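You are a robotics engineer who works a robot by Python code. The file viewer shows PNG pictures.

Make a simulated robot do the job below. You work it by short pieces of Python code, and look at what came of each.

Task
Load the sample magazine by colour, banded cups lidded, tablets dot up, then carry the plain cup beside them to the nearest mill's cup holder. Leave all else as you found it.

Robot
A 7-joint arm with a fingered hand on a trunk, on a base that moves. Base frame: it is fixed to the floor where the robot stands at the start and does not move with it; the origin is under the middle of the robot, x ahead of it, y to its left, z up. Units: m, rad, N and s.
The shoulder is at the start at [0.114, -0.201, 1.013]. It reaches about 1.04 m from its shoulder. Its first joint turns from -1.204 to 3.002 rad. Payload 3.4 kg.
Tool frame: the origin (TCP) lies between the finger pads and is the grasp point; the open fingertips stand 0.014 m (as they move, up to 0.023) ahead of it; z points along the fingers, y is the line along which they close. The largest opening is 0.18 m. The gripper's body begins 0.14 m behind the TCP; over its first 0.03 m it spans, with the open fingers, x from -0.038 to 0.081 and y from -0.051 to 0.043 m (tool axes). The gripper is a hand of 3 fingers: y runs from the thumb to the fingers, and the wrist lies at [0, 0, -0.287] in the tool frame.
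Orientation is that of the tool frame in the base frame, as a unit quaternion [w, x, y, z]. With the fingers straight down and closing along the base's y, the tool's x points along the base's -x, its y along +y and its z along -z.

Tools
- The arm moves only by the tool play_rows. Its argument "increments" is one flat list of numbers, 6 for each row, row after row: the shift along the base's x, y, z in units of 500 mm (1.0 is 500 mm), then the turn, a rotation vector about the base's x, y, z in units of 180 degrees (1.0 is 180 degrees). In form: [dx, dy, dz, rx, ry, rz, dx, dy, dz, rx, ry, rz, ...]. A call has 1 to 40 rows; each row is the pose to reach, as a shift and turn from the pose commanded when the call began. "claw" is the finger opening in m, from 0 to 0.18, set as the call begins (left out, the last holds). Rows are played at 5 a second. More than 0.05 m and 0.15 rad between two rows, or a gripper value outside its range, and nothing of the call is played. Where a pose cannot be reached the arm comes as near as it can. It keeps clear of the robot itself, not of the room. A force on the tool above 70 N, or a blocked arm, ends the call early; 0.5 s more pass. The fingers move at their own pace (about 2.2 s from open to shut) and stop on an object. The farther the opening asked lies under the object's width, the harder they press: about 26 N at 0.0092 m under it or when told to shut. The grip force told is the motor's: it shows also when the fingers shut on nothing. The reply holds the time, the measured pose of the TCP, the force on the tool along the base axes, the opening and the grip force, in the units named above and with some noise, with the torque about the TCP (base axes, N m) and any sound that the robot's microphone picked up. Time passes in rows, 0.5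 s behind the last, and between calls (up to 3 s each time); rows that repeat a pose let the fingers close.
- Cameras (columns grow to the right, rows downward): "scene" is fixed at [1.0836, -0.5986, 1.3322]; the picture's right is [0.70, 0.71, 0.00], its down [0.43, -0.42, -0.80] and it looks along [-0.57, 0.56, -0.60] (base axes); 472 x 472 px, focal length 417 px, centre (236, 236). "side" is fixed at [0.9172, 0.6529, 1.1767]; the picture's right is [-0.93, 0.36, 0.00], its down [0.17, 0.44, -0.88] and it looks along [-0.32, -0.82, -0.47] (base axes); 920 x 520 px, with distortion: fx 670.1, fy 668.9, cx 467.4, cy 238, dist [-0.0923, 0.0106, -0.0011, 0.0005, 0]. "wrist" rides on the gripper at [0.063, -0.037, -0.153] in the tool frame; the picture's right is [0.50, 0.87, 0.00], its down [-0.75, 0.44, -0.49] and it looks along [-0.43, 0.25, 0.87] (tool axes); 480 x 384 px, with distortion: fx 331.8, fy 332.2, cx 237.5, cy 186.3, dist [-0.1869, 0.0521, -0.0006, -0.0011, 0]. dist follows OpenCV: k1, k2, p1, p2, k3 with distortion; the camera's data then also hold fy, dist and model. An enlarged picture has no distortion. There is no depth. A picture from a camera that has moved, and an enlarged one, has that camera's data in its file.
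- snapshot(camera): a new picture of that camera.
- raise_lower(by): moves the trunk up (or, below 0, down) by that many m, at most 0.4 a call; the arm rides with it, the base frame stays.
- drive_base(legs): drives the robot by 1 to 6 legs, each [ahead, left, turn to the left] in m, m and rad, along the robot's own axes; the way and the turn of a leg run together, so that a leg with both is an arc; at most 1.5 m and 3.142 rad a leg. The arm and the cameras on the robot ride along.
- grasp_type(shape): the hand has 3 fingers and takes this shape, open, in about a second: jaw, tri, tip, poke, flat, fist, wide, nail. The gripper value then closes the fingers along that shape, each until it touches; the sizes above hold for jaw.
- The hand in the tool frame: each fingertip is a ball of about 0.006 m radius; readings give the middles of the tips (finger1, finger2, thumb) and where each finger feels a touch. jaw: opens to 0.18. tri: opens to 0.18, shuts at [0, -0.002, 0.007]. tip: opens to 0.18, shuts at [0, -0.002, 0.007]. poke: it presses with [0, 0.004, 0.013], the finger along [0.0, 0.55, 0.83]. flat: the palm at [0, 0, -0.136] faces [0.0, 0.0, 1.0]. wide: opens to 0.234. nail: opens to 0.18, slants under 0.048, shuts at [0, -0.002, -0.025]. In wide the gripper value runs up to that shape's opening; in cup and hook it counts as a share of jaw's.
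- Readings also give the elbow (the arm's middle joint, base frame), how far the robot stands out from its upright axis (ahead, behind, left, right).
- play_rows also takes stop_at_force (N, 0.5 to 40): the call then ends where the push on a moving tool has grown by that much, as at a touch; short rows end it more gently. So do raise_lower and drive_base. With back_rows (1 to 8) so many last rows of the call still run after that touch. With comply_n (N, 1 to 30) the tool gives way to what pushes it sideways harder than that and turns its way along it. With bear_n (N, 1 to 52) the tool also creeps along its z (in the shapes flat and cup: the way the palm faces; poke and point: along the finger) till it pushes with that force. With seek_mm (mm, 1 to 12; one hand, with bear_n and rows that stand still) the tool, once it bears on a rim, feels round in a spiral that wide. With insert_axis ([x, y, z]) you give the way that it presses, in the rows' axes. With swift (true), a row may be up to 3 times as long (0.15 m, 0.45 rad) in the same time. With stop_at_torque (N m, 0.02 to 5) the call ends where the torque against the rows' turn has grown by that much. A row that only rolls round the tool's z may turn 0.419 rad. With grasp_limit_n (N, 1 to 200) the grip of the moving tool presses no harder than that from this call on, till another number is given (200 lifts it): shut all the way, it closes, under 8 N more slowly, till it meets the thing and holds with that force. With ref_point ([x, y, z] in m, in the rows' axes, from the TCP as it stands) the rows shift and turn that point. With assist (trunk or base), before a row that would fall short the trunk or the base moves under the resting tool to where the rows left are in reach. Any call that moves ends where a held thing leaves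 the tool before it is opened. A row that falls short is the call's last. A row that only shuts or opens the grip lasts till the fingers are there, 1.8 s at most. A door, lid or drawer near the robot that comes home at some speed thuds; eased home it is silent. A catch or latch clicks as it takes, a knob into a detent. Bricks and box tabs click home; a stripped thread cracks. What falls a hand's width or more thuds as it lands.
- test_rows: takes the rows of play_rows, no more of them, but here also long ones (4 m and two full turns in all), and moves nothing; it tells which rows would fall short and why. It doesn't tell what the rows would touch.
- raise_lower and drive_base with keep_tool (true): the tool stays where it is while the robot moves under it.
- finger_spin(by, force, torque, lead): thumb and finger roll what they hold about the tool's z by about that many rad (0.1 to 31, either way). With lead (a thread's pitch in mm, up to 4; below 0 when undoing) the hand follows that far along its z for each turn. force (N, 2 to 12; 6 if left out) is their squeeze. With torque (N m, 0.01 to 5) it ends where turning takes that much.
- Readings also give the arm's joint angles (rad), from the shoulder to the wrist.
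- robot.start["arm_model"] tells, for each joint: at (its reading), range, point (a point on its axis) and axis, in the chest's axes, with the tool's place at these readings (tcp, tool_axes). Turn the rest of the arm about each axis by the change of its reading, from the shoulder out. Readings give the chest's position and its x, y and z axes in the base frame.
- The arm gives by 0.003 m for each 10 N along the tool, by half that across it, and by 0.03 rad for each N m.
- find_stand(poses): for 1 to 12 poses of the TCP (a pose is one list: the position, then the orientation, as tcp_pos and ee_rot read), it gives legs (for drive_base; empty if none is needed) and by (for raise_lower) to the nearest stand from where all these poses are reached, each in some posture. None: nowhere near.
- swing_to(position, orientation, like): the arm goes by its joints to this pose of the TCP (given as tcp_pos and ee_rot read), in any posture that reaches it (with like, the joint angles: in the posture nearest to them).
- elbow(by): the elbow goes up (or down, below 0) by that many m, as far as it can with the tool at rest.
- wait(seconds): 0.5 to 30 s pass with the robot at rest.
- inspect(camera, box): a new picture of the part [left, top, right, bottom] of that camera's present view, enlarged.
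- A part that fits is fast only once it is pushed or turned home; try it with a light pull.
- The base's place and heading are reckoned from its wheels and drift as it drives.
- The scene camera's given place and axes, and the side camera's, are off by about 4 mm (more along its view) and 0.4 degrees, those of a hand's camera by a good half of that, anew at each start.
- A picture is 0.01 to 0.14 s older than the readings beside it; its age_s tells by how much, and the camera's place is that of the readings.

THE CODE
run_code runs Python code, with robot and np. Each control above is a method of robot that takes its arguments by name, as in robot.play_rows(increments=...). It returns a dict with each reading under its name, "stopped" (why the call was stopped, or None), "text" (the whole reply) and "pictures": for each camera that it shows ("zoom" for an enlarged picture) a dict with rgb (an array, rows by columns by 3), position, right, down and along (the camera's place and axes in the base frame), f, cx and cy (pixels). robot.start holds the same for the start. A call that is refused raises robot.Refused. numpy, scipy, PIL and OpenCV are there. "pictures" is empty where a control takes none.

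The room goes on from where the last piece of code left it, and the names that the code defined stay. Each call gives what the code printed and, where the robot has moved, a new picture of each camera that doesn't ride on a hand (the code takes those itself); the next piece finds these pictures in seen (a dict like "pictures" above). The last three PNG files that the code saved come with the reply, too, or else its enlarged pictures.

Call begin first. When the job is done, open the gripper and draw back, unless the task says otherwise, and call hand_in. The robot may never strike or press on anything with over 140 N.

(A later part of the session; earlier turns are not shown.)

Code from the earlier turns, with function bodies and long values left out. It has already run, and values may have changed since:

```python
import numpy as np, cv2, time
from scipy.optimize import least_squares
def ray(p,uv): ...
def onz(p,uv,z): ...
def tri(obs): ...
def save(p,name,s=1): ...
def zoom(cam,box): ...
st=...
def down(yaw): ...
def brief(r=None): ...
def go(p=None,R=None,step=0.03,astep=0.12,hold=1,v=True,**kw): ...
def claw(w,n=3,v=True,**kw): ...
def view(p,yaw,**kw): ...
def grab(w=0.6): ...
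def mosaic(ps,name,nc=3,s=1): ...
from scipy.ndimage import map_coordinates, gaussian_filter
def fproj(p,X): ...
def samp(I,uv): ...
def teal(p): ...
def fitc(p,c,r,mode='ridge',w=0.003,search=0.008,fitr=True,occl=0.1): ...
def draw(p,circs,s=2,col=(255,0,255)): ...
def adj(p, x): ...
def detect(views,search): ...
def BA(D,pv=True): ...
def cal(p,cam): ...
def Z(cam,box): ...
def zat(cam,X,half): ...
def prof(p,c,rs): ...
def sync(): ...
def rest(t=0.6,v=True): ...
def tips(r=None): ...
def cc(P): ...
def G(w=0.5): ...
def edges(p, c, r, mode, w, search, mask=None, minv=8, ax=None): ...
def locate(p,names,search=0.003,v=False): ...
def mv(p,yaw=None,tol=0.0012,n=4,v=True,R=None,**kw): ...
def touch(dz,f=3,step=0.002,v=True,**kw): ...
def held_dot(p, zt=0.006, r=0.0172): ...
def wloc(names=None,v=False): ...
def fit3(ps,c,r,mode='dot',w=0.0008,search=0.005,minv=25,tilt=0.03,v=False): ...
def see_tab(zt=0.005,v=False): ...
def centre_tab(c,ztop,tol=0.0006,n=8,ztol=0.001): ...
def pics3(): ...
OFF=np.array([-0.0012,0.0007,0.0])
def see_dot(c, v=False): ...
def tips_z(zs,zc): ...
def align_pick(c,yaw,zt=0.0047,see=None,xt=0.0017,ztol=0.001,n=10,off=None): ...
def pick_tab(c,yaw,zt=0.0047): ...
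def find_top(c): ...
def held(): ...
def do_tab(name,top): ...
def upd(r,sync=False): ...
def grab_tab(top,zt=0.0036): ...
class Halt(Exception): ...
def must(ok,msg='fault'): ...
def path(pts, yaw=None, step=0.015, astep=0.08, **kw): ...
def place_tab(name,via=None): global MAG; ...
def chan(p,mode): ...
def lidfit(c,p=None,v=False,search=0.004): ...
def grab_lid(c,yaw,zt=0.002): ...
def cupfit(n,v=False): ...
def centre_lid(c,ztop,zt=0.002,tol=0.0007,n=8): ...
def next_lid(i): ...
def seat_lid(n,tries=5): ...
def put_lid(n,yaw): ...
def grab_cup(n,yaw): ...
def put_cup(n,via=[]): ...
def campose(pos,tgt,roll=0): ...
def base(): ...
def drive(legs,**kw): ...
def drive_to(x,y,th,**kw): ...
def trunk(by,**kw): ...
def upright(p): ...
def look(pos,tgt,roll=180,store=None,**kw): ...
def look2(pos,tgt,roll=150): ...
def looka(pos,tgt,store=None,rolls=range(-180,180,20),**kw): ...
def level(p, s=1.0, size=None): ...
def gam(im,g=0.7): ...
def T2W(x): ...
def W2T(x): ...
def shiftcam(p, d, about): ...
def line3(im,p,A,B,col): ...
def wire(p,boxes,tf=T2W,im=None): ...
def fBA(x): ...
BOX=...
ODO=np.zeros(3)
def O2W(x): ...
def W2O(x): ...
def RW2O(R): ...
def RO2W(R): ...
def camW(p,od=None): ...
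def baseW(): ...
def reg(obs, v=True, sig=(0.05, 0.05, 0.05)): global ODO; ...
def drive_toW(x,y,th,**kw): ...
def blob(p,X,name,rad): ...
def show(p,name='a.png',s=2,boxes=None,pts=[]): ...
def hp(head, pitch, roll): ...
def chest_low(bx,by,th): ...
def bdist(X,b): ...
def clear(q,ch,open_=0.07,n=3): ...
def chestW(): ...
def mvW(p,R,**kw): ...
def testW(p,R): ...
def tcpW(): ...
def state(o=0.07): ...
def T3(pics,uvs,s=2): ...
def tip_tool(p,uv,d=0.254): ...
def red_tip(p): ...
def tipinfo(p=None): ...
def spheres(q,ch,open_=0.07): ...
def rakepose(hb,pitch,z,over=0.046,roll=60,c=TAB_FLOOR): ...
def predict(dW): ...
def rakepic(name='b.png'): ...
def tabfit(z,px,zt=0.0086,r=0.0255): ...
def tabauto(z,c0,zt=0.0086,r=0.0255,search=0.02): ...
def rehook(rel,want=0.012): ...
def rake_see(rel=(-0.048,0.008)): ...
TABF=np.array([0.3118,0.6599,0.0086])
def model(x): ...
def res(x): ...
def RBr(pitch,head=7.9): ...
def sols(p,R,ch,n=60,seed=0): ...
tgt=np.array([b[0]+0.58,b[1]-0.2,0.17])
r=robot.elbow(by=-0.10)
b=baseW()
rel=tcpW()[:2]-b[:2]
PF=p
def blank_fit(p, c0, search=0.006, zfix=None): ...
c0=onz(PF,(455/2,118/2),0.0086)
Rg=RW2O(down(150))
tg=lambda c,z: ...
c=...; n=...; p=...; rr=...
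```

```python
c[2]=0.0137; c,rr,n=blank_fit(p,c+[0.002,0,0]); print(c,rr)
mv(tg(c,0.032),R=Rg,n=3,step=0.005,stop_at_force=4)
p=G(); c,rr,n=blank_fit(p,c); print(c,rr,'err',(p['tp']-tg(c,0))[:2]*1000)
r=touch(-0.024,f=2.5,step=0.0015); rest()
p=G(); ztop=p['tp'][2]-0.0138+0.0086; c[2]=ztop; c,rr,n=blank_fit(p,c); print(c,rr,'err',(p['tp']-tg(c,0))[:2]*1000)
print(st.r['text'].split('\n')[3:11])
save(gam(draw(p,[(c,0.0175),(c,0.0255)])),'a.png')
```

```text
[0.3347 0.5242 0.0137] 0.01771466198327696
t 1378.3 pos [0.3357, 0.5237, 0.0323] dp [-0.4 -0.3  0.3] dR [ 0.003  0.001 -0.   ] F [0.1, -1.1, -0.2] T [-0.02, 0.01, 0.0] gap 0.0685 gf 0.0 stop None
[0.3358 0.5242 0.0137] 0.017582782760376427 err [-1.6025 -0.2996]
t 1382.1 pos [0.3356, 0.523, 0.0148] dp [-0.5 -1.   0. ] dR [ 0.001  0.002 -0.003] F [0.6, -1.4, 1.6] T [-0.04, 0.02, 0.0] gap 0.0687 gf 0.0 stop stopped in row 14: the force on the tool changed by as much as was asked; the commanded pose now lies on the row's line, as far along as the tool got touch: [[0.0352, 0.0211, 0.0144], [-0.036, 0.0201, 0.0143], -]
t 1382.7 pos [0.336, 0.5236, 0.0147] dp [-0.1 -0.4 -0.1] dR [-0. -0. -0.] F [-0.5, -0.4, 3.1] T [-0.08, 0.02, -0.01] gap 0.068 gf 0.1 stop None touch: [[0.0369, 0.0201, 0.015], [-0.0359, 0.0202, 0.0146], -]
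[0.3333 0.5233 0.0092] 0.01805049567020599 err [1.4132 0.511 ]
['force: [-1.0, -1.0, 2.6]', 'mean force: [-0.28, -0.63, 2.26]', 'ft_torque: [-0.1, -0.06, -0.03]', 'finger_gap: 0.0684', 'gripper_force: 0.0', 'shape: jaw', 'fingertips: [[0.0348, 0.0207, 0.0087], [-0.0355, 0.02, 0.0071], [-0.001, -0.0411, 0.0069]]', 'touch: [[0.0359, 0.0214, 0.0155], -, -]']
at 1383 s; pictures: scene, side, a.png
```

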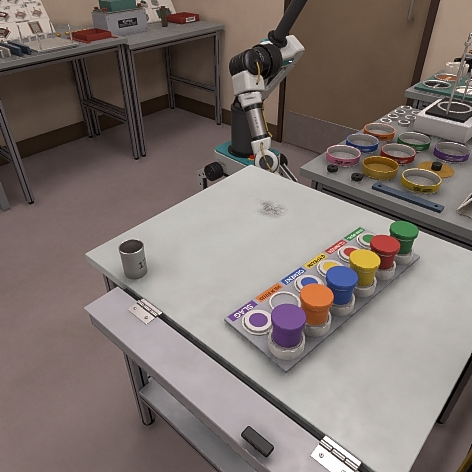

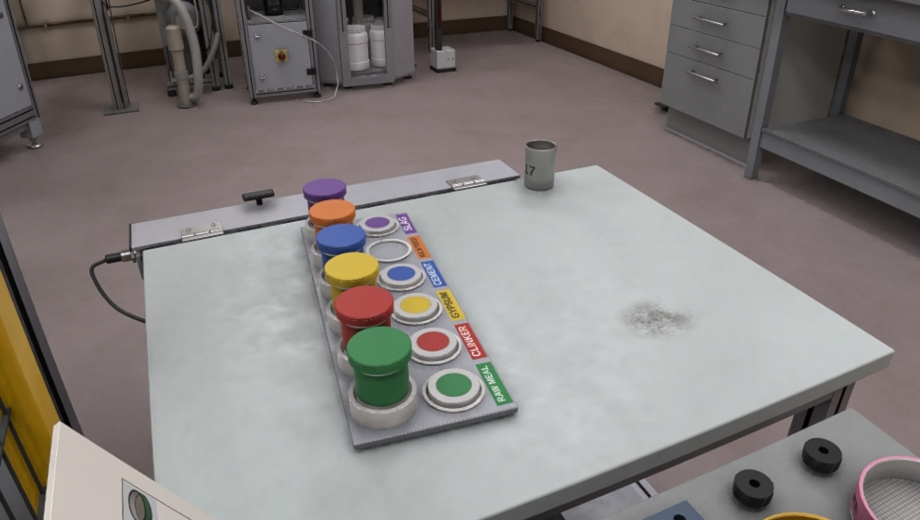

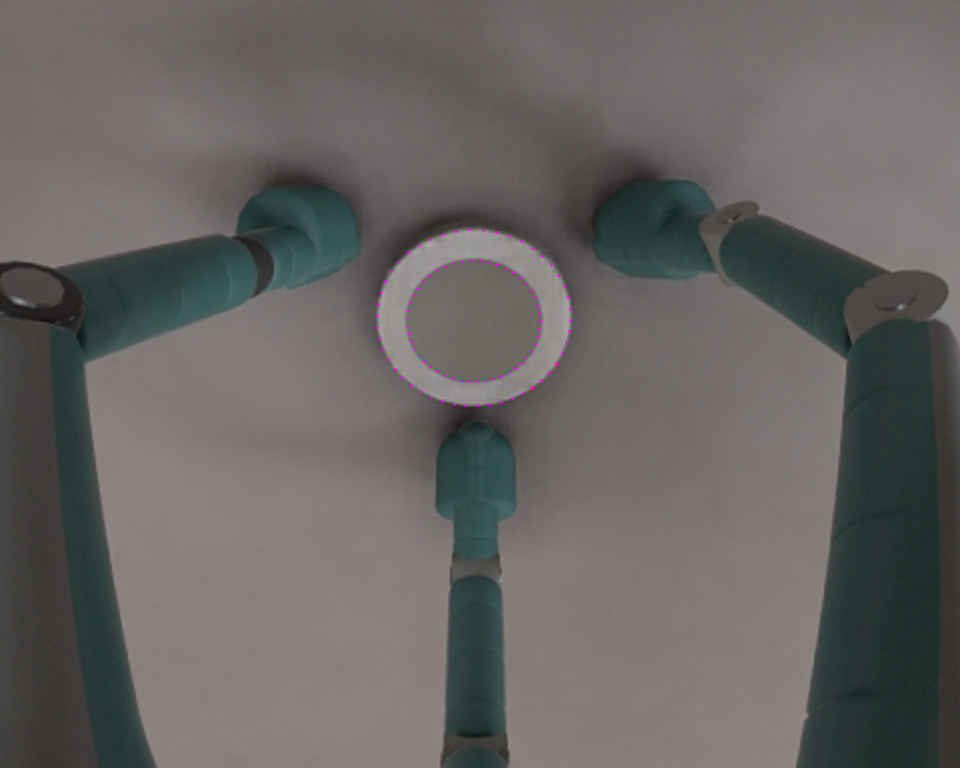

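```python
r=go(st.p+[-0.0007,0,-0.001],hold=3)
claw(0.056,n=3,grasp_limit_n=9); claw(0.0,n=6)
p=G(); c,rr,n=blank_fit(p,c); print(c,rr)
def held_blank(p,zt=0.004):
    c0=p['tp']+p['tR'].apply([-0.001,0.0007,zt]); o=[]
    e=edges(p,c0,0.0177,'dark',0.0008,0.004,minv=12)
    if len(e)<30: return None
    Rr=p['tR'].inv().apply(ray(p,e)); P=p['tR'].inv().apply(p['position']-p['tp'])
    def f(x):
        n=np.array([x[3],x[4],1.0]); n/=np.linalg.norm(n); X=P+Rr*(((x[:3]-P)@n)/(Rr@n))[:,None]
        return np.r_[(np.linalg.norm(X-x[:3],axis=1)-0.0177)/0.0001,x[3:]/0.02]
    return least_squares(f,[0,0,zt,0,0],loss='cauchy',x_scale=[1e-3]*3+[1e-2]*2).x
print('before lift',held_blank(p))
r=go(st.p+[0,0,0.012],step=0.003,hold=3); p=G(); print('lifted',held_blank(p)); rest(2); p=G(); print('lifted',held_blank(p))
save(gam(p['rgb']),'a.png',2)
```

```text
t 1384.2 pos [0.3338, 0.5253, 0.0141] dp [-1.6  1.3  0.3] dR [ 0.002 -0.001 -0.   ] F [-0.8, -0.8, -0.2] T [-0.04, -0.02, -0.03] gap 0.0684 gf 0.2 stop None touch: [[0.0362, 0.022, 0.0151], -, -]
t 1385.8 pos [0.3336, 0.5252, 0.0143] dp [-1.8  1.2  0.5] dR [ 0.001  0.002 -0.   ] F [0.0, 0.3, 1.0] T [-0.01, 0.05, -0.02] gap 0.0559 gf 0.1 stop None touch: [[0.0313, 0.0179, 0.015], [-0.0323, 0.0156, 0.0161], -]
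t 1387.7 pos [0.3334, 0.525, 0.014] dp [-2.   1.   0.2] dR [-0. -0. -0.] F [0.2, -0.4, 0.6] T [-0.01, -0.01, -0.04] gap 0.047 gf 9.1 stop None touch: [[0.0231, 0.013, 0.0072], [-0.0221, 0.0128, 0.0079], [0.0004, -0.0246, 0.0065]]
[0.3336 0.5242 0.0092] 0.01812932774361718
before lift [ 0.0021 -0.0004  0.0009  0.0004 -0.0069]
t 1390.3 pos [0.3346, 0.523, 0.0261] dp [-0.8 -1.   0.3] dR [ 0.002 -0.001 -0.   ] F [-0.1, -0.6, -0.3] T [-0.05, 0.01, 0.02] gap 0.047 gf 8.5 stop None touch: [[0.0216, 0.0135, 0.007], [-0.0218, 0.0129, 0.0071], [0.0002, -0.0255, 0.0076]]
lifted [-0.0005 -0.0013  0.0018  0.0005 -0.0058]
t 1392.8 pos [0.3346, 0.5231, 0.0261] dp [-0.8 -0.9  0.3] dR [ 0.002 -0.001 -0.   ] F [0.2, -0.2, -0.8] T [-0.01, 0.01, 0.02] gap 0.0467 gf 9.3 stop None touch: [[0.0224, 0.0128, 0.0069], [-0.0223, 0.0128, 0.0069], [-0.0001, -0.0245, 0.0066]]
lifted [-0.0008 -0.0014  0.0023 -0.001   0.006 ]
at 1393 s; pictures: scene, side, a.png
```

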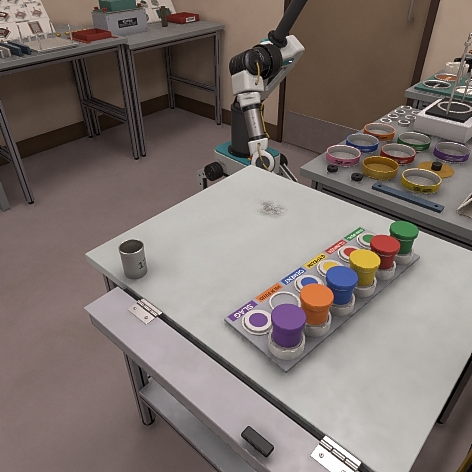

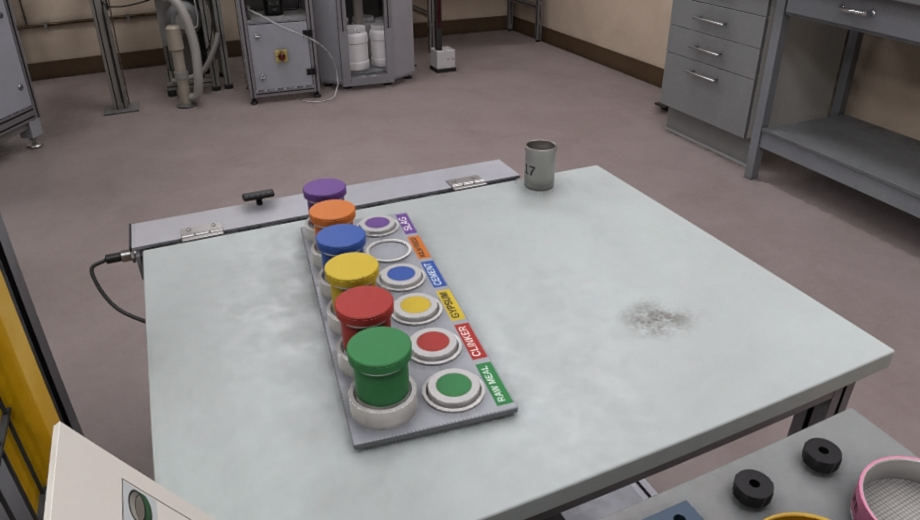

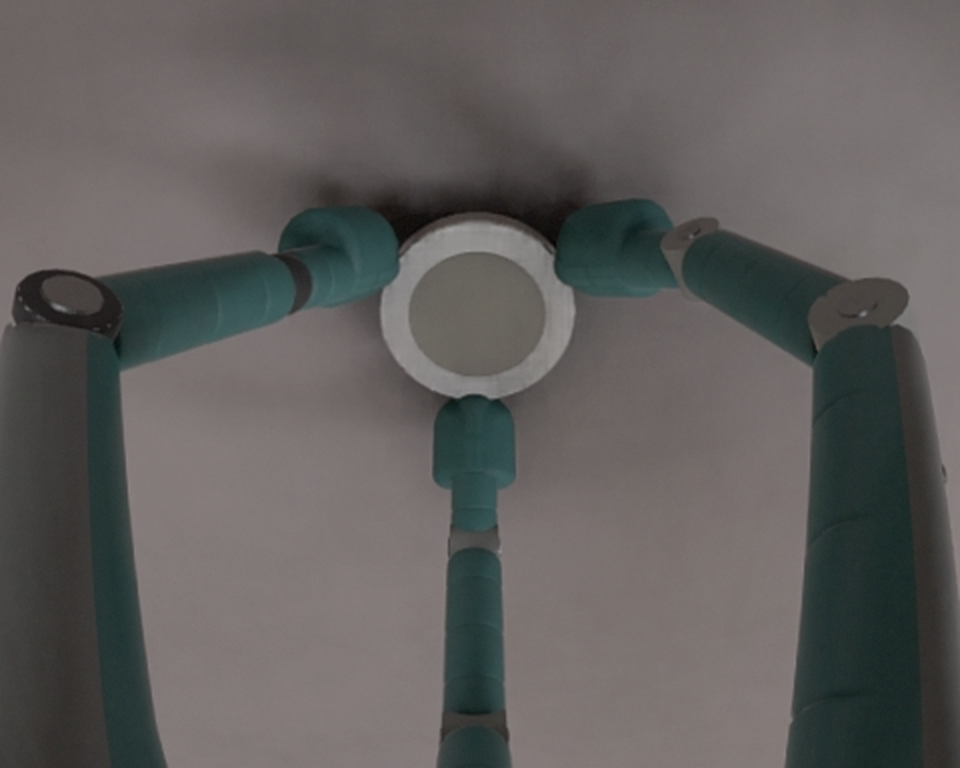

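```python
def hb(n=2):
    out=[]
    for i in range(n):
        p=G(); z=cal(zoom('wrist',[175,90,305,215]),'wrist'); z['tp']=p['tp']; z['tR']=p['tR']
        x=held_blank(z,0.002); out.append(x)
    x=np.mean(out,0); print('t',st.r['t'],'held',(x[:3]*1000).round(2),x[3:].round(3),'gap',st.r['finger_gap'],'touch z',[t[2] if not isinstance(t,str) and t is not None else None for t in st.r.get('touch',[])]); st.z=z; return x
for k in range(4):
    hb(); rest(5,v=False)
hb()
```

```text
t 1394.3 held [-0.18 -1.91  0.85] [-0.004  0.011] gap 0.0467 touch z [0.0077, 0.0067, 0.0071]
t 1400.4 held [-0.42 -2.15  0.79] [0.004 0.004] gap 0.0474 touch z [0.0068, 0.0069, 0.0066]
t 1406.4 held [-0.55 -1.85  0.53] [0.01  0.016] gap 0.0477 touch z [0.0073, 0.0068, 0.0071]
t 1412.4 held [-0.21 -1.69  0.7 ] [-0.004  0.019] gap 0.047 touch z [0.0065, 0.0077, 0.0071]
t 1418.4 held [-0.5  -1.49  0.52] [0.007 0.009] gap 0.0474 touch z [0.0069, 0.0069, 0.0072]
at 1418 s; pictures: scene, side, 1633_zoom.png, 1637_zoom.png, 1640_zoom.png
```

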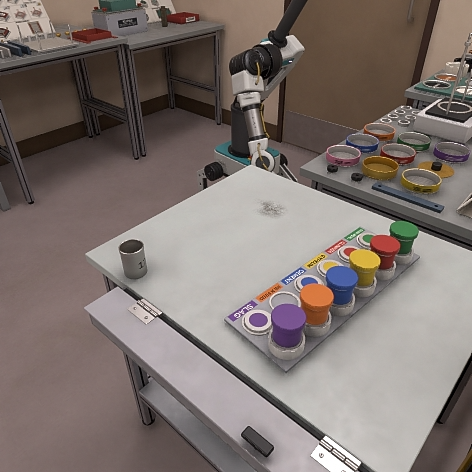

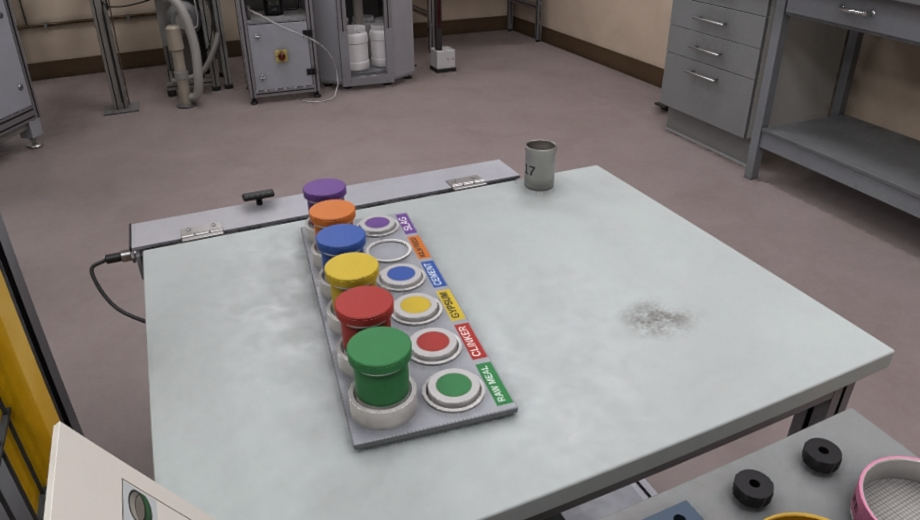

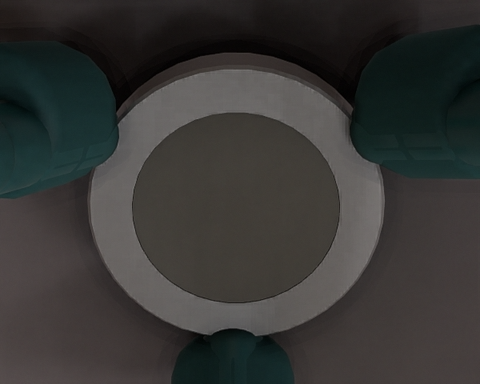

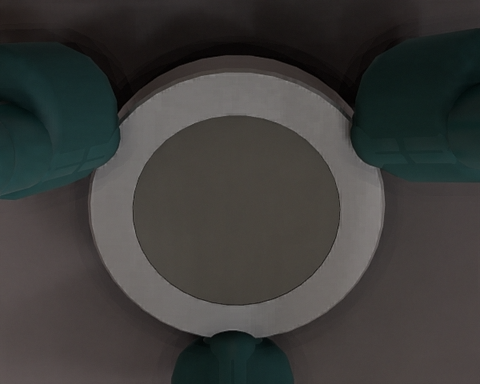

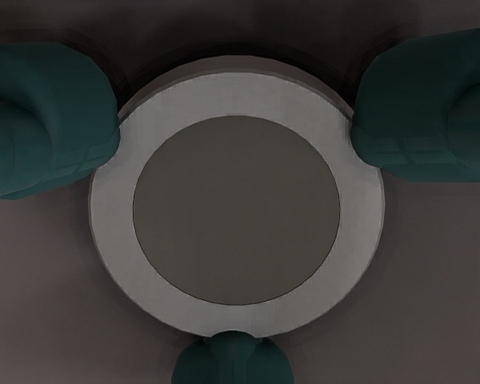

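```python
r=go(st.p+[0,0,0.02],step=0.005,v=False)
b=baseW(); drive_toW(b[0]-0.32,b[1],b[2],stop_at_force=10); hb(); print(baseW(),tcpW())
save(gam(st.z['rgb']),'a.png')
```

```text
base [-0.5565, 0.8671, -0.182] tcp [0.0167, 0.5765, 0.046] None []
t 1428.4 held [ 2.18 -0.04 -1.63] [ 0.031 -0.019] gap 0.0464 touch z [0.0076, 0.0069, 0.007]
[-0.6196  0.8525 -0.008 ] [-0.0046  0.6658  0.0461]
at 1428 s; pictures: scene, side, a.png
```

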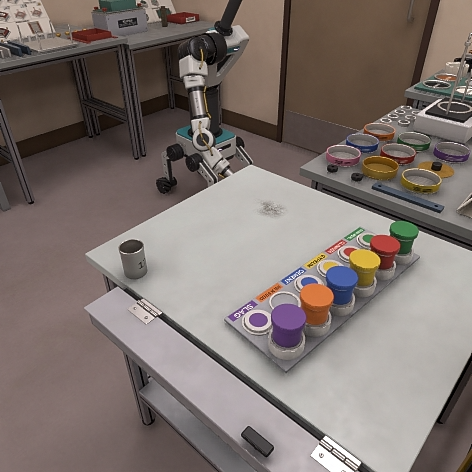

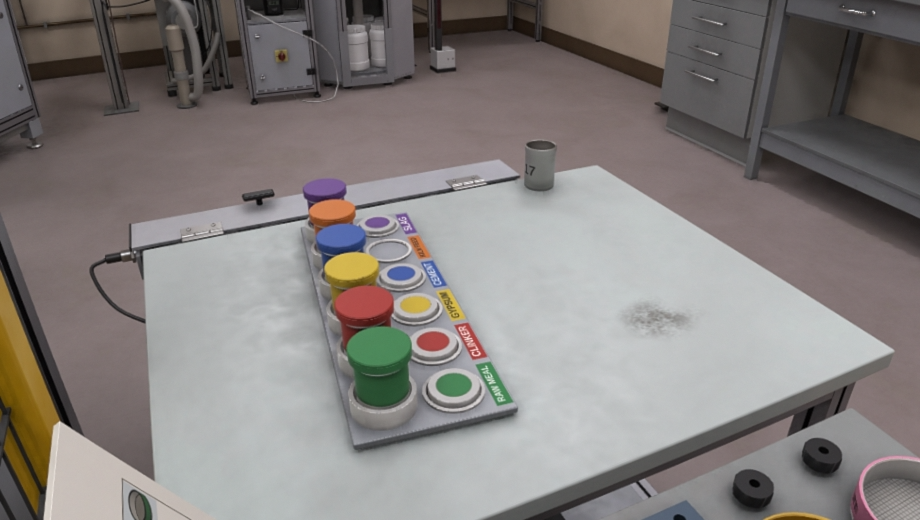

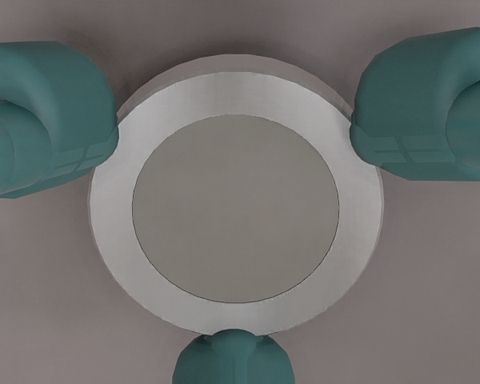

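```python
b=baseW(); drive_toW(b[0],0.29,0.0,stop_at_force=10); hb(1); print(baseW(),tcpW())
t=tcpW()
r=go(st.p+[0,0,0.20],step=0.012,v=False); state(0.05)
r=trunk(0.20); state(0.05); hb(1)
t=tcpW(); print(testW([t[0]+0.05,t[1],0.80],down(150)))
save(gam(st.z['rgb']),'a.png')
```

```text
base [-0.6552, 0.3378, -0.188] tcp [-0.0879, 0.0433, 0.0465] None []
t 1440.5 held [ 3.58  1.08 -0.62] [ 0.003 -0.005] gap 0.0467 touch z [0.0067, 0.0072, 0.0065]
[-0.6251  0.3141 -0.014 ] [-0.0154  0.1222  0.0465]
tcpW [-0.0142  0.1224  0.2479] q [ 1.05  0.64 -0.83  1.52 -2.37  1.44 -0.46] clear [(0.22, 'm_legFL', 'cam'), (0.238, 'floor', 'finger'), (0.241, 'm_apron', 'lump')]
trunk [-0.202, 0.341] [-0.5962, 0.3233, 1.0955] [0.9629, -0.1893, -0.1925] tcp [-0.0885, 0.0414, 0.4456] None False
tcpW [-0.0158  0.1204  0.4456] q [ 1.    0.53 -1.14  1.07 -2.14  1.26 -0.57] clear [(0.2, 'm_top', 'cam'), (0.207, 'm_apron', 'cam'), (0.221, 'm_legFL', 'cam')]
t 1448.5 held [ 1.91  0.07 -1.62] [ 0.013 -0.007] gap 0.0469 touch z [0.0077, 0.0071, 0.0072]
every row is in reach
at 1449 s; pictures: scene, side, a.png
```

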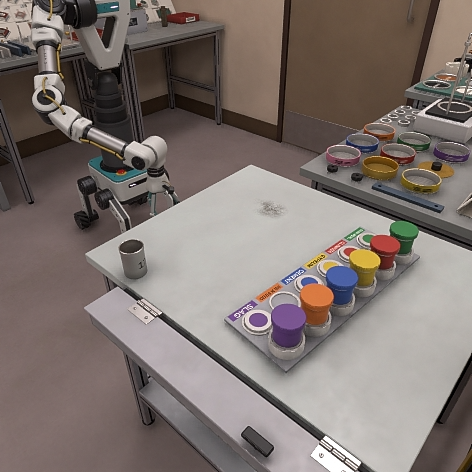

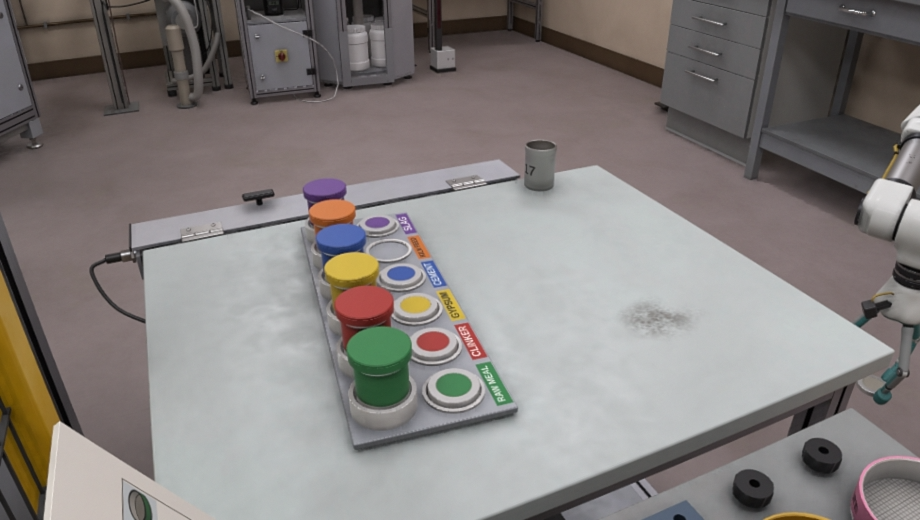

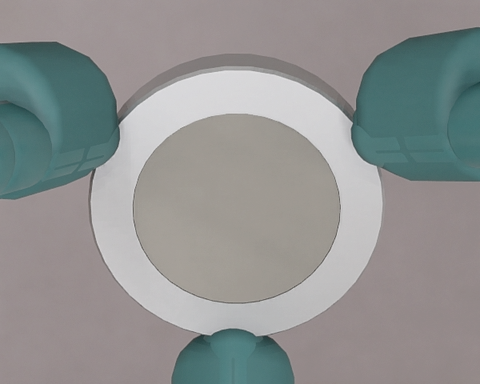

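```python
t=tcpW(); r=go(W2O([t[0]+0.03,t[1]-0.03,0.775]),step=0.015,v=False); state(0.05)
b=baseW(); drive_toW(b[0]+0.27,b[1],b[2],stop_at_force=8); state(0.05); hb(1)
t=tcpW(); r=go(W2O([0.335,t[1],0.76]),step=0.008,stop_at_force=4); state(0.05)
p=G(); c0=tcpW()-[0,0,0.005]; zs=zat('side',c0,45); zc=zat('scene',c0,40)
mosaic([cv2.resize(zs['rgb'],(838,472)),zc['rgb']],'a.png',2) if False else None
save(draw(zs,[(c0,0.0177)],1),'a.png'); save(draw(zc,[(c0,0.0177)],2),'b.png')
```

```text
tcpW [0.0158 0.0924 0.7746] q [ 1.39  0.71 -1.03  1.41 -1.9   1.8  -0.47] clear [(0.224, 'm_top', 'finger'), (0.249, 'm_apron', 'finger'), (0.262, 'm_legFL', 'finger')]
base [-0.3847, 0.2905, -0.191] tcp [0.209, -0.0345, 0.7742] None []
tcpW [0.2904 0.0972 0.7742] q [ 1.39  0.71 -1.03  1.41 -1.9   1.8  -0.47] clear [(0.044, 'm_top', 'finger'), (0.07, 'm_apron', 'finger'), (0.11, 'm_legFL', 'finger')]
t 1461.1 held [ 3.32 -0.27 -1.53] [0.021 0.002] gap 0.0462 touch z [0.0068, 0.0069, 0.0072]
t 1463.6 pos [0.2522, -0.0414, 0.76] dp [-0.7  0.9  0. ] dR [ 0.    -0.     0.003] F [0.2, 0.3, -2.0] T [0.03, 0.0, -0.05] gap 0.0466 gf 9.0 stop None touch: [[0.023, 0.0128, 0.0077], [-0.022, 0.013, 0.0071], [0.0, -0.0251, 0.0067]]
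tcpW [0.3341 0.0978 0.76  ] q [ 1.42  0.62 -1.05  1.21 -1.95  1.76 -0.57] clear [(0.03, 'm_top', 'finger'), (0.056, 'm_apron', 'finger'), (0.105, 'm_legFL', 'finger')]
at 1464 s; pictures: scene, side, a.png, b.png
```

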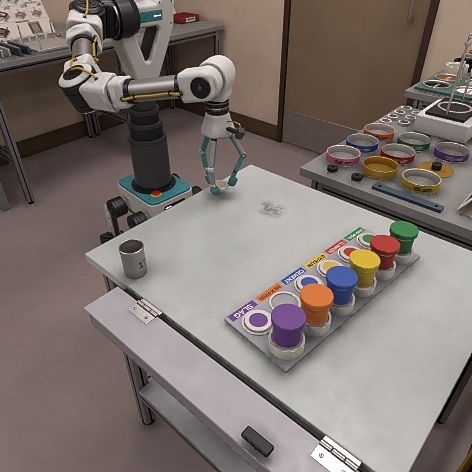

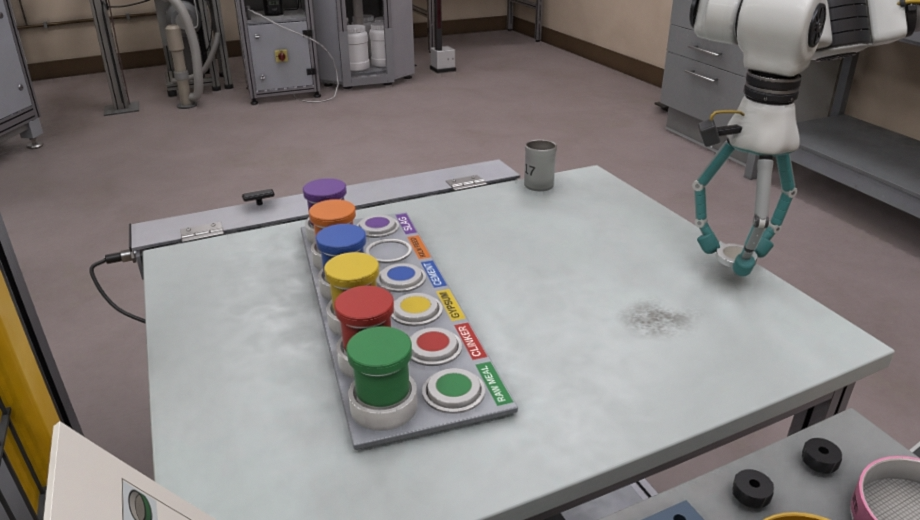

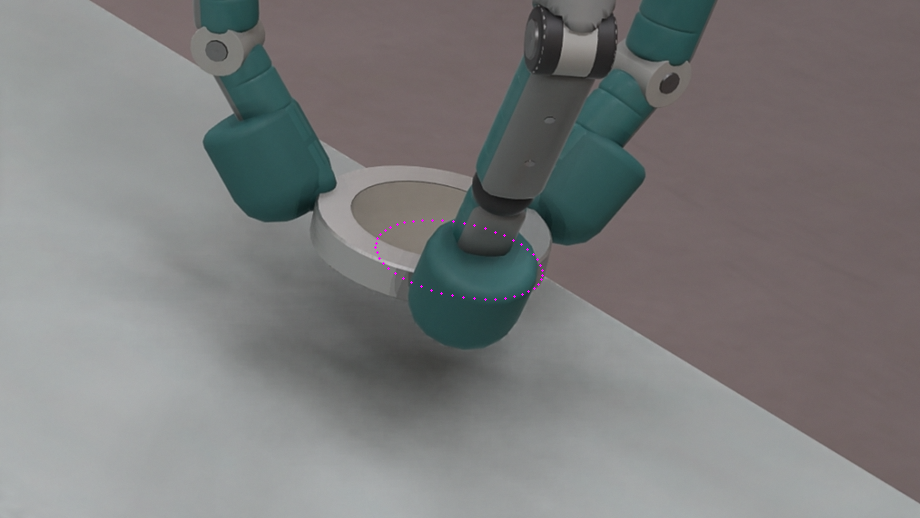

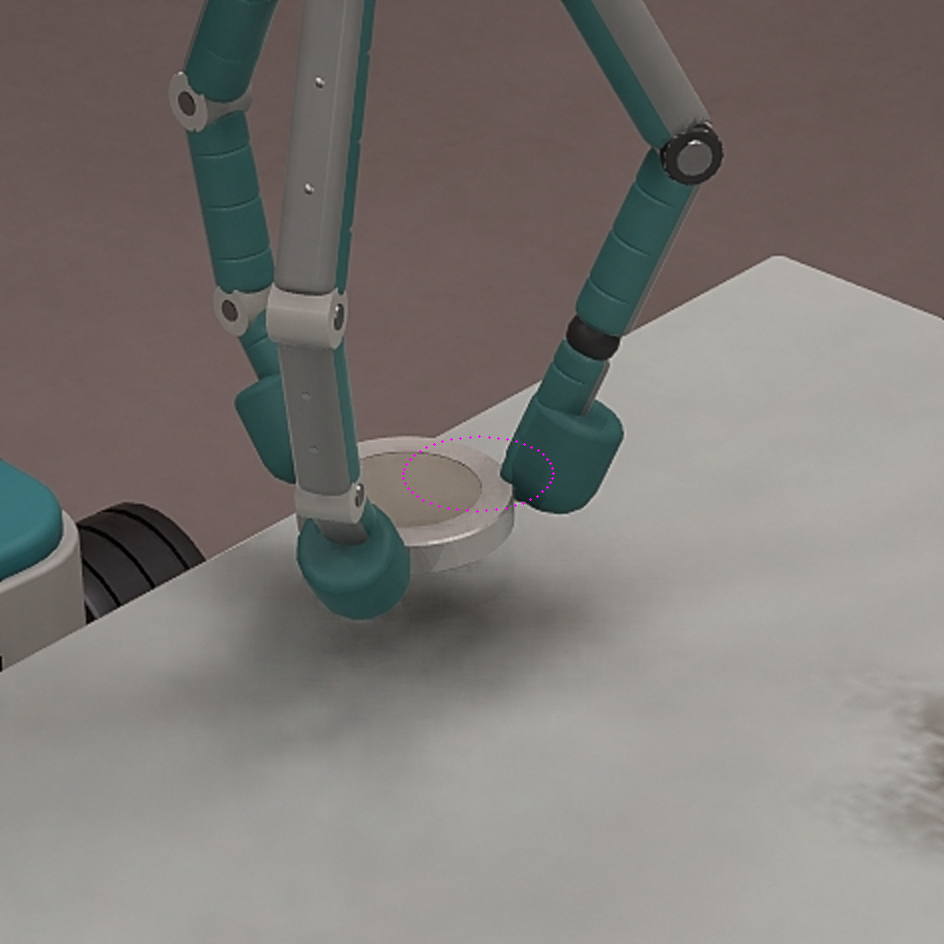

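```python
X,e=tri([(zs,(433,220)),(zc,(407/2,488/2))]); print(X,e)
def blank3(c,ps=None):
    zs=zat('side',c,45); zc=zat('scene',c,40); st.pics=(zs,zc)
    return fit3([zs,zc],np.array(c),0.0177,mode='dark',w=0.0008,search=0.004,minv=12,v=True)
x=blank3(X); print(x)
hc=O2W(p['tp']+p['tR'].apply([-0.0003,-0.001,0.005])); print(hc)
ODO[:2]+=x[:2]-hc[:2]; print(baseW(),tcpW())
print('side edge',W2T(np.array([onz(zs,u,0.721) for u in [(100,-20+14),(600,308),(919,503)]])))
print('scene edge',W2T(np.array([onz(zc,np.array(u)/2,0.721) for u in [(0,671),(200,565),(640,329),(770,259)]])))
p=G(); pw=camW(p); im=gam(p['rgb']).copy(); line3(im,pw,T2W([0,0,0.721]),T2W([0,-0.6,0.721]),(255,0,255)); save(im,'a.png',2)
```

```text
[0.3271 0.0811 0.7552] [0. 0.]
fit3 [57, 57] 0.31
[ 0.3265  0.0807  0.755  -0.0005  0.0095  0.0184]
[0.3344 0.0987 0.7552]
[-0.3586  0.2965 -0.017 ] [0.3263 0.0797 0.7602]
side edge [[ 0.     -0.3802  0.721 ]
 [ 0.0033 -0.1955  0.721 ]
 [ 0.0032 -0.1048  0.721 ]]
scene edge [[ 0.0043 -0.2843  0.721 ]
 [ 0.0044 -0.2188  0.721 ]
 [ 0.0036 -0.0568  0.721 ]
 [ 0.0032 -0.0037  0.721 ]]
at 1465 s; pictures: scene, side, a.png
```

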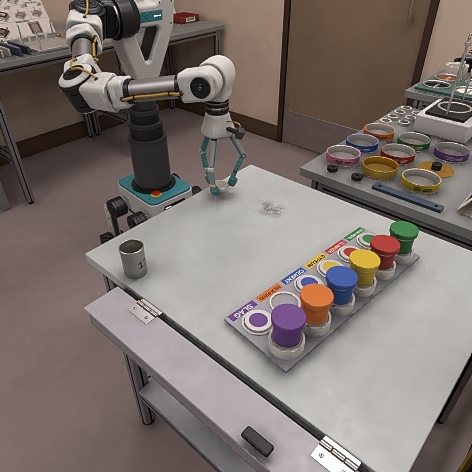

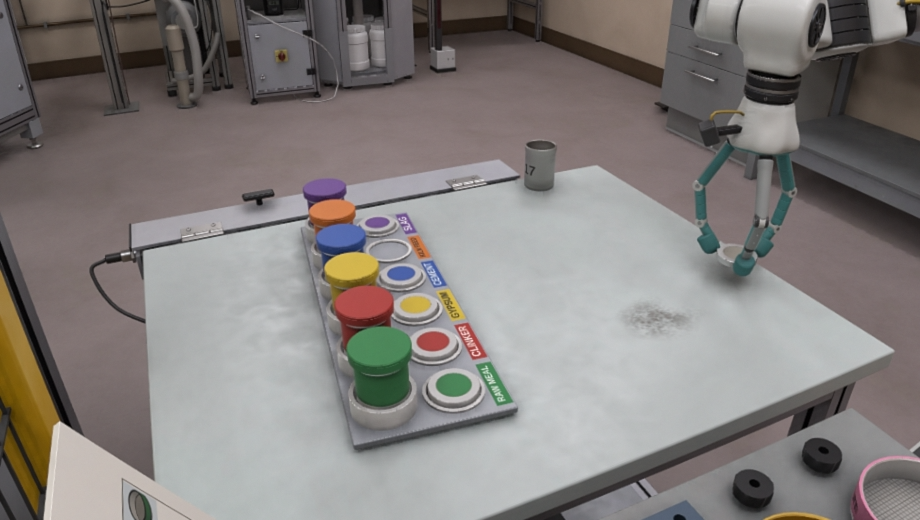

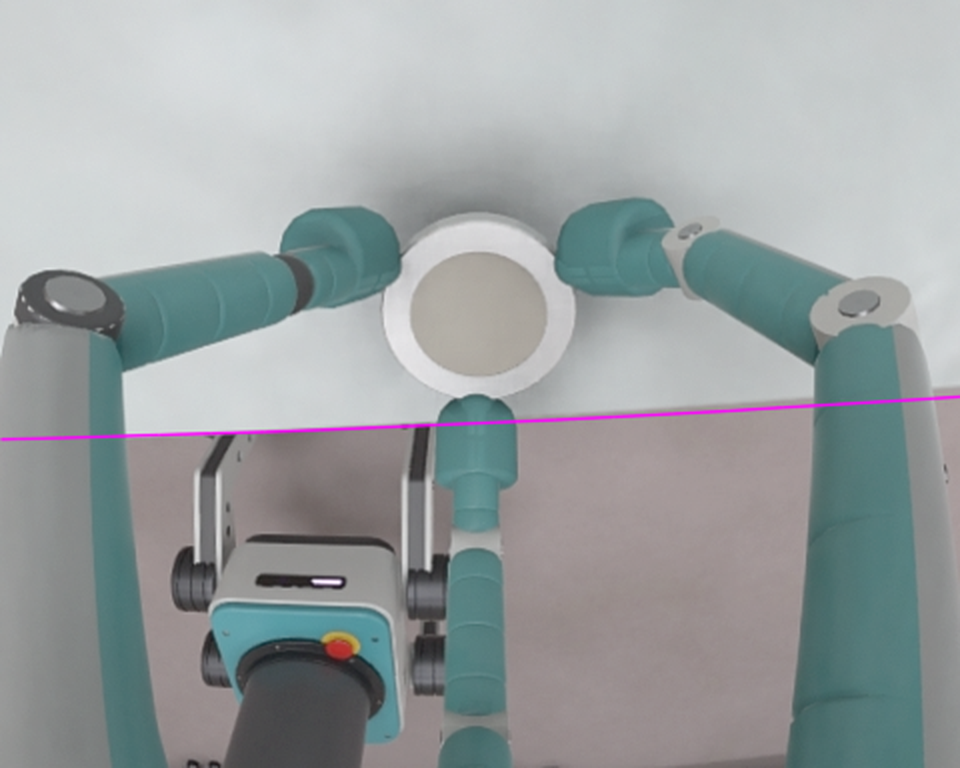

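```python
CE=T2W([0.010,-0.20,0.7296]); print(CE)
def tab_now(): return blank3(O2W(st.p)-[0,0,0.005])
r=go(W2O(O2W(st.p)+np.r_[CE[:2]-x[:2],-0.015]),step=0.006,stop_at_force=4)
for i in range(5):
    x=tab_now(); e=np.r_[CE[:2],0.7335]-x[:3]; print('T',W2T(x[:3]),x[3:])
    if np.linalg.norm(e[:2])<0.0009 and abs(e[2])<0.001: break
    r=go(W2O(O2W(st.p)+e*[0.6,0.6,0.8]),step=0.003,stop_at_force=4,v=False)
brief(); zs,zc=st.pics; save(draw(zs,[(x[:3],x[5])],1),'a.png'); p=G(); save(gam(p['rgb']),'b.png',2)
```

```text
[0.2787 0.0798 0.7296]
t 1467.5 pos [0.2049, -0.0344, 0.7447] dp [-0.8  0.6 -0.3] dR [0. 0. 0.] F [0.2, 0.3, -0.7] T [-0.02, 0.02, 0.01] gap 0.0466 gf 8.7 stop None touch: [[0.0235, 0.013, 0.0068], [-0.0223, 0.0131, 0.0073], [-0.0003, -0.0254, 0.0073]]
fit3 [53, 62] 0.47
T [ 0.0109 -0.2007  0.7411] [0.0209 0.0112 0.0177]
fit3 [53, 60] 0.37
T [ 0.0103 -0.2008  0.7347] [0.0072 0.0081 0.0182]
fit3 [52, 61] 0.44
T [ 0.0107 -0.2006  0.7344] [0.0204 0.0077 0.0177]
fit3 [52, 62] 0.56
T [ 0.0102 -0.1999  0.7336] [0.0176 0.014  0.0177]
t 1470.0 pos [0.2055, -0.034, 0.7378] dp [ 0.8 -0.4  0.6] dR [0. 0. 0.] F [0.5, -0.2, -1.4] T [0.0, 0.01, 0.02] gap 0.0466 gf 9.0 stop None touch: [[0.0224, 0.0132, 0.007], [-0.0221, 0.013, 0.0071], [0.0003, -0.0253, 0.0074]]
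at 1471 s; pictures: scene, side, a.png, b.png
```

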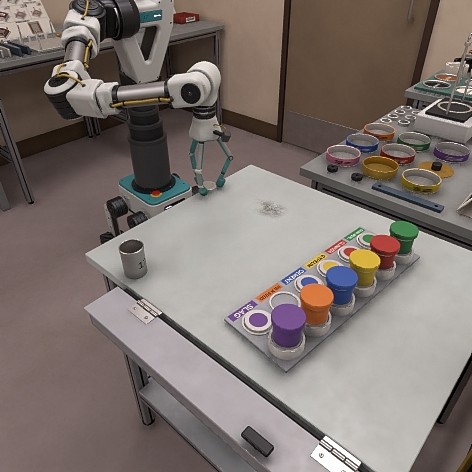

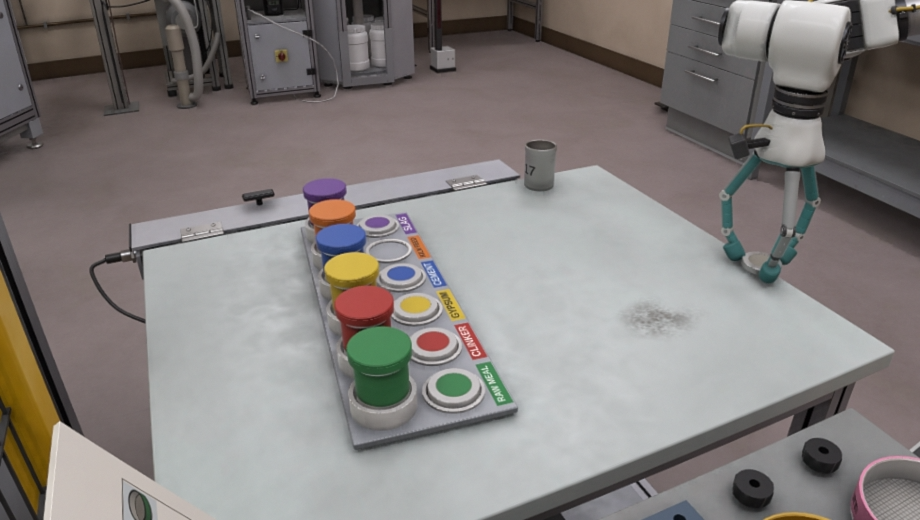

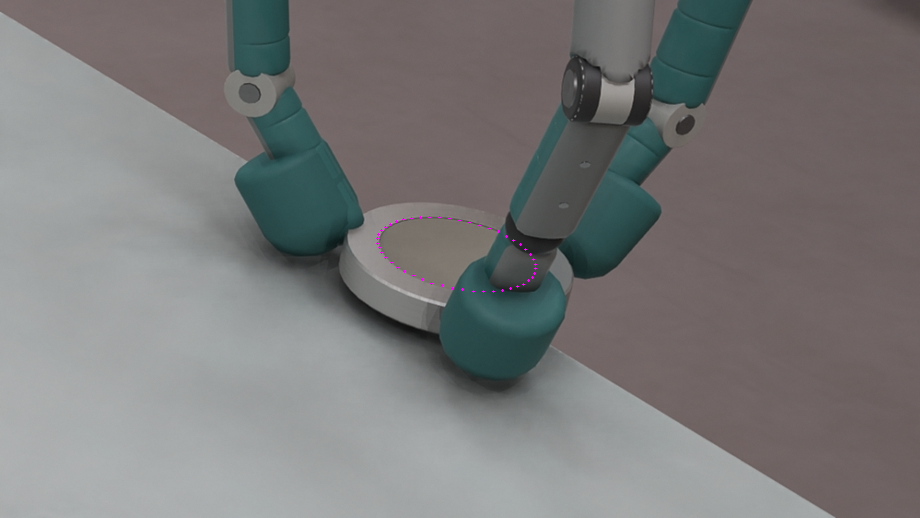

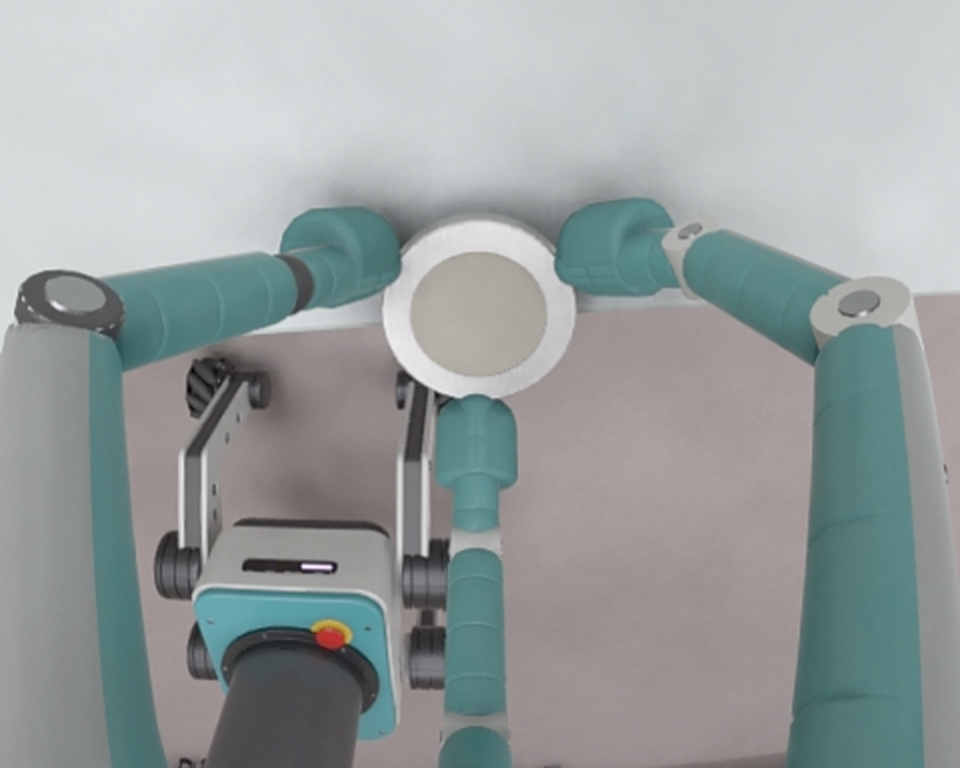

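```python
r=go(W2O(O2W(st.p)+[0.0008,0,0]),v=False)
r=touch(-0.007,f=2.5,step=0.001)
x=tab_now(); print('T',W2T(x[:3]),x[3:])
if 0.0098<W2T(x[:3])[0]<0.0135 and x[2]<0.7312:
    claw(0.052,n=4); x=tab_now(); print('T',W2T(x[:3]),x[3:])
    claw(0.062,n=4); x=tab_now(); print('T',W2T(x[:3]),x[3:])
zs,zc=st.pics; save(draw(zs,[(x[:3],x[5])],1),'a.png')
```

```text
t 1472.8 pos [0.2051, -0.0353, 0.7341] dp [-0.4 -1.6  0. ] dR [0. 0. 0.] F [-0.1, 0.2, 0.3] T [-0.01, 0.0, -0.01] gap 0.0467 gf 8.9 stop stopped in row 6: the force on the tool changed by as much as was asked; the commanded pose now lies on the row's line, as far along as the tool got touch: [[0.0229, 0.0131, 0.0067], [-0.0221, 0.0135, 0.0068], [0.0004, -0.0247, 0.0068]]
fit3 [52, 61] 0.56
T [ 0.0107 -0.2003  0.7301] [0.0121 0.0022 0.0177]
t 1474.2 pos [0.2045, -0.0337, 0.7347] dp [-1.   0.   0.6] dR [0. 0. 0.] F [-0.7, 0.1, 0.4] T [-0.02, -0.01, -0.03] gap 0.0509 gf 0.0 stop None touch: [[0.028, 0.016, 0.0138], -, -]
fit3 [53, 64] 0.44
T [ 0.0103 -0.1999  0.73  ] [0.0136 0.0002 0.0177]
t 1475.5 pos [0.2046, -0.034, 0.735] dp [-0.9 -0.3  0.9] dR [-0.004 -0.    -0.002] F [0.6, -0.1, 2.6] T [-0.05, 0.02, 0.0] gap 0.0619 gf 0.0 stop None touch: [[0.0341, 0.0189, 0.0151], -, -]
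fit3 [52, 70] 0.53
T [ 0.0096 -0.1999  0.7297] [-0.0007  0.0023  0.0183]
at 1476 s; pictures: scene, side, a.png
```

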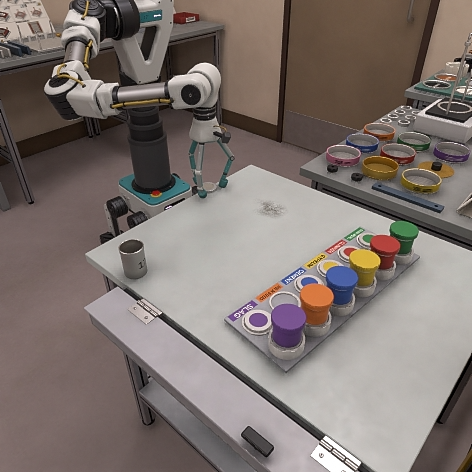

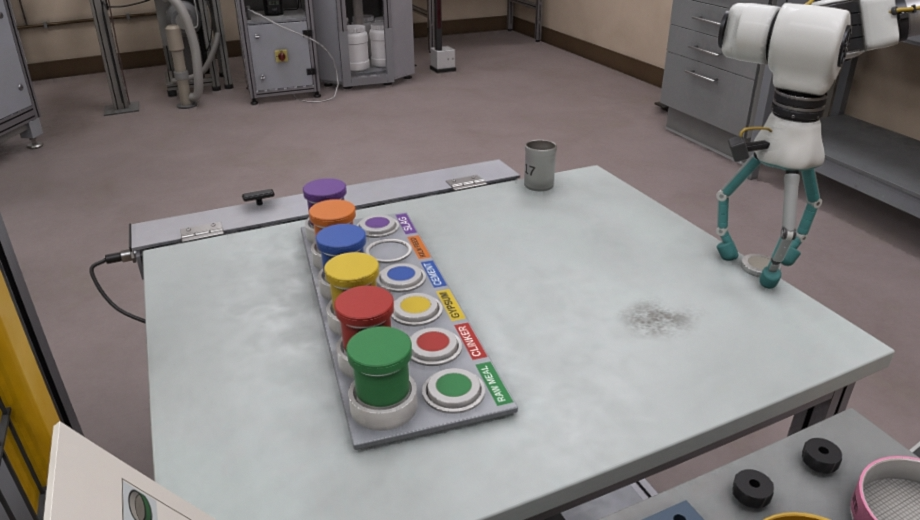

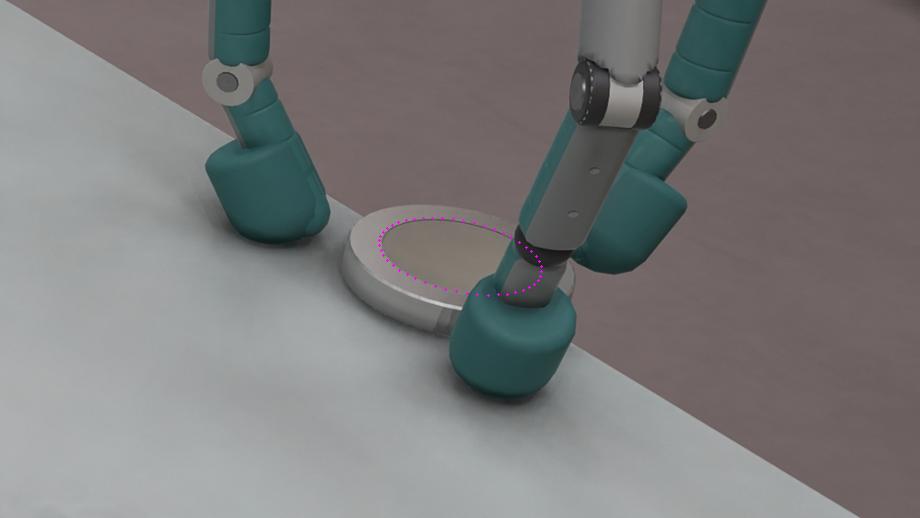

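```python
r=go(st.p+[0,0,0.02],step=0.005,v=False); r=go(st.p+[0,0,0.05],step=0.015,v=False)
XE=blank3(x[:3]); print('T',W2T(XE[:3]),XE); zs,zc=st.pics; save(draw(zs,[(XE[:3],XE[5])],1),'a.png')
# heading from the table's front edge in the wrist picture
p=G(); pw=camW(p); I=gaussian_filter(p['rgb'][...,1].astype(float),0.7); pts=[]
for y_ in np.r_[np.arange(-0.33,-0.235,0.005),np.arange(-0.165,-0.06,0.005)]:
    ds=np.arange(-0.012,0.016,0.0002); P=T2W(np.c_[ds,0*ds+y_,0*ds+0.721]); uv=fproj(pw,P)
    if samp(cv2.dilate(teal(p).astype(np.uint8),np.ones((25,25),np.uint8)).astype(float),uv).max()>0: continue
    v=np.gradient(samp(I,uv)); pts.append((y_,ds[v.argmax()],v.max()))
pts=np.array(pts); pts=pts[pts[:,2]>0.6*np.median(pts[:,2])]; k=np.polyfit(pts[:,0],pts[:,1],1); print(len(pts),k,np.polyval(k,-0.2),np.std(np.polyval(k,pts[:,0])-pts[:,1]))
c,rr,n=blank_fit(p,W2O(XE[:3])); print(O2W(c),rr)
def RH(roll,pitch=0,head=2.9): return hp(head,pitch,roll)
print(RH(120).apply([0,1,0]),RH(-60).apply([0,1,0]),RH(60).apply([0,1,0]),RH(-120).apply([0,1,0]))
```

```text
fit3 [69, 96] 0.44
T [ 0.0098 -0.1999  0.7297] [ 0.2785  0.0799  0.7297  0.0007 -0.001   0.0182]
Traceback (most recent call last):
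  File "code134", line 9, in <module>
    pts=np.array(pts); pts=pts[pts[:,2]>0.6*np.median(pts[:,2])]; k=np.polyfit(pts[:,0],pts[:,1],1); print(len(pts),k,np.polyval(k,-0.2),np.std(np.polyval(k,pts[:,0])-pts[:,1]))
                               ~~~^^^^^
IndexError: too many indices for array: array is 1-dimensional, but 2 were indexed
at 1480 s; pictures: scene, side, a.png
```

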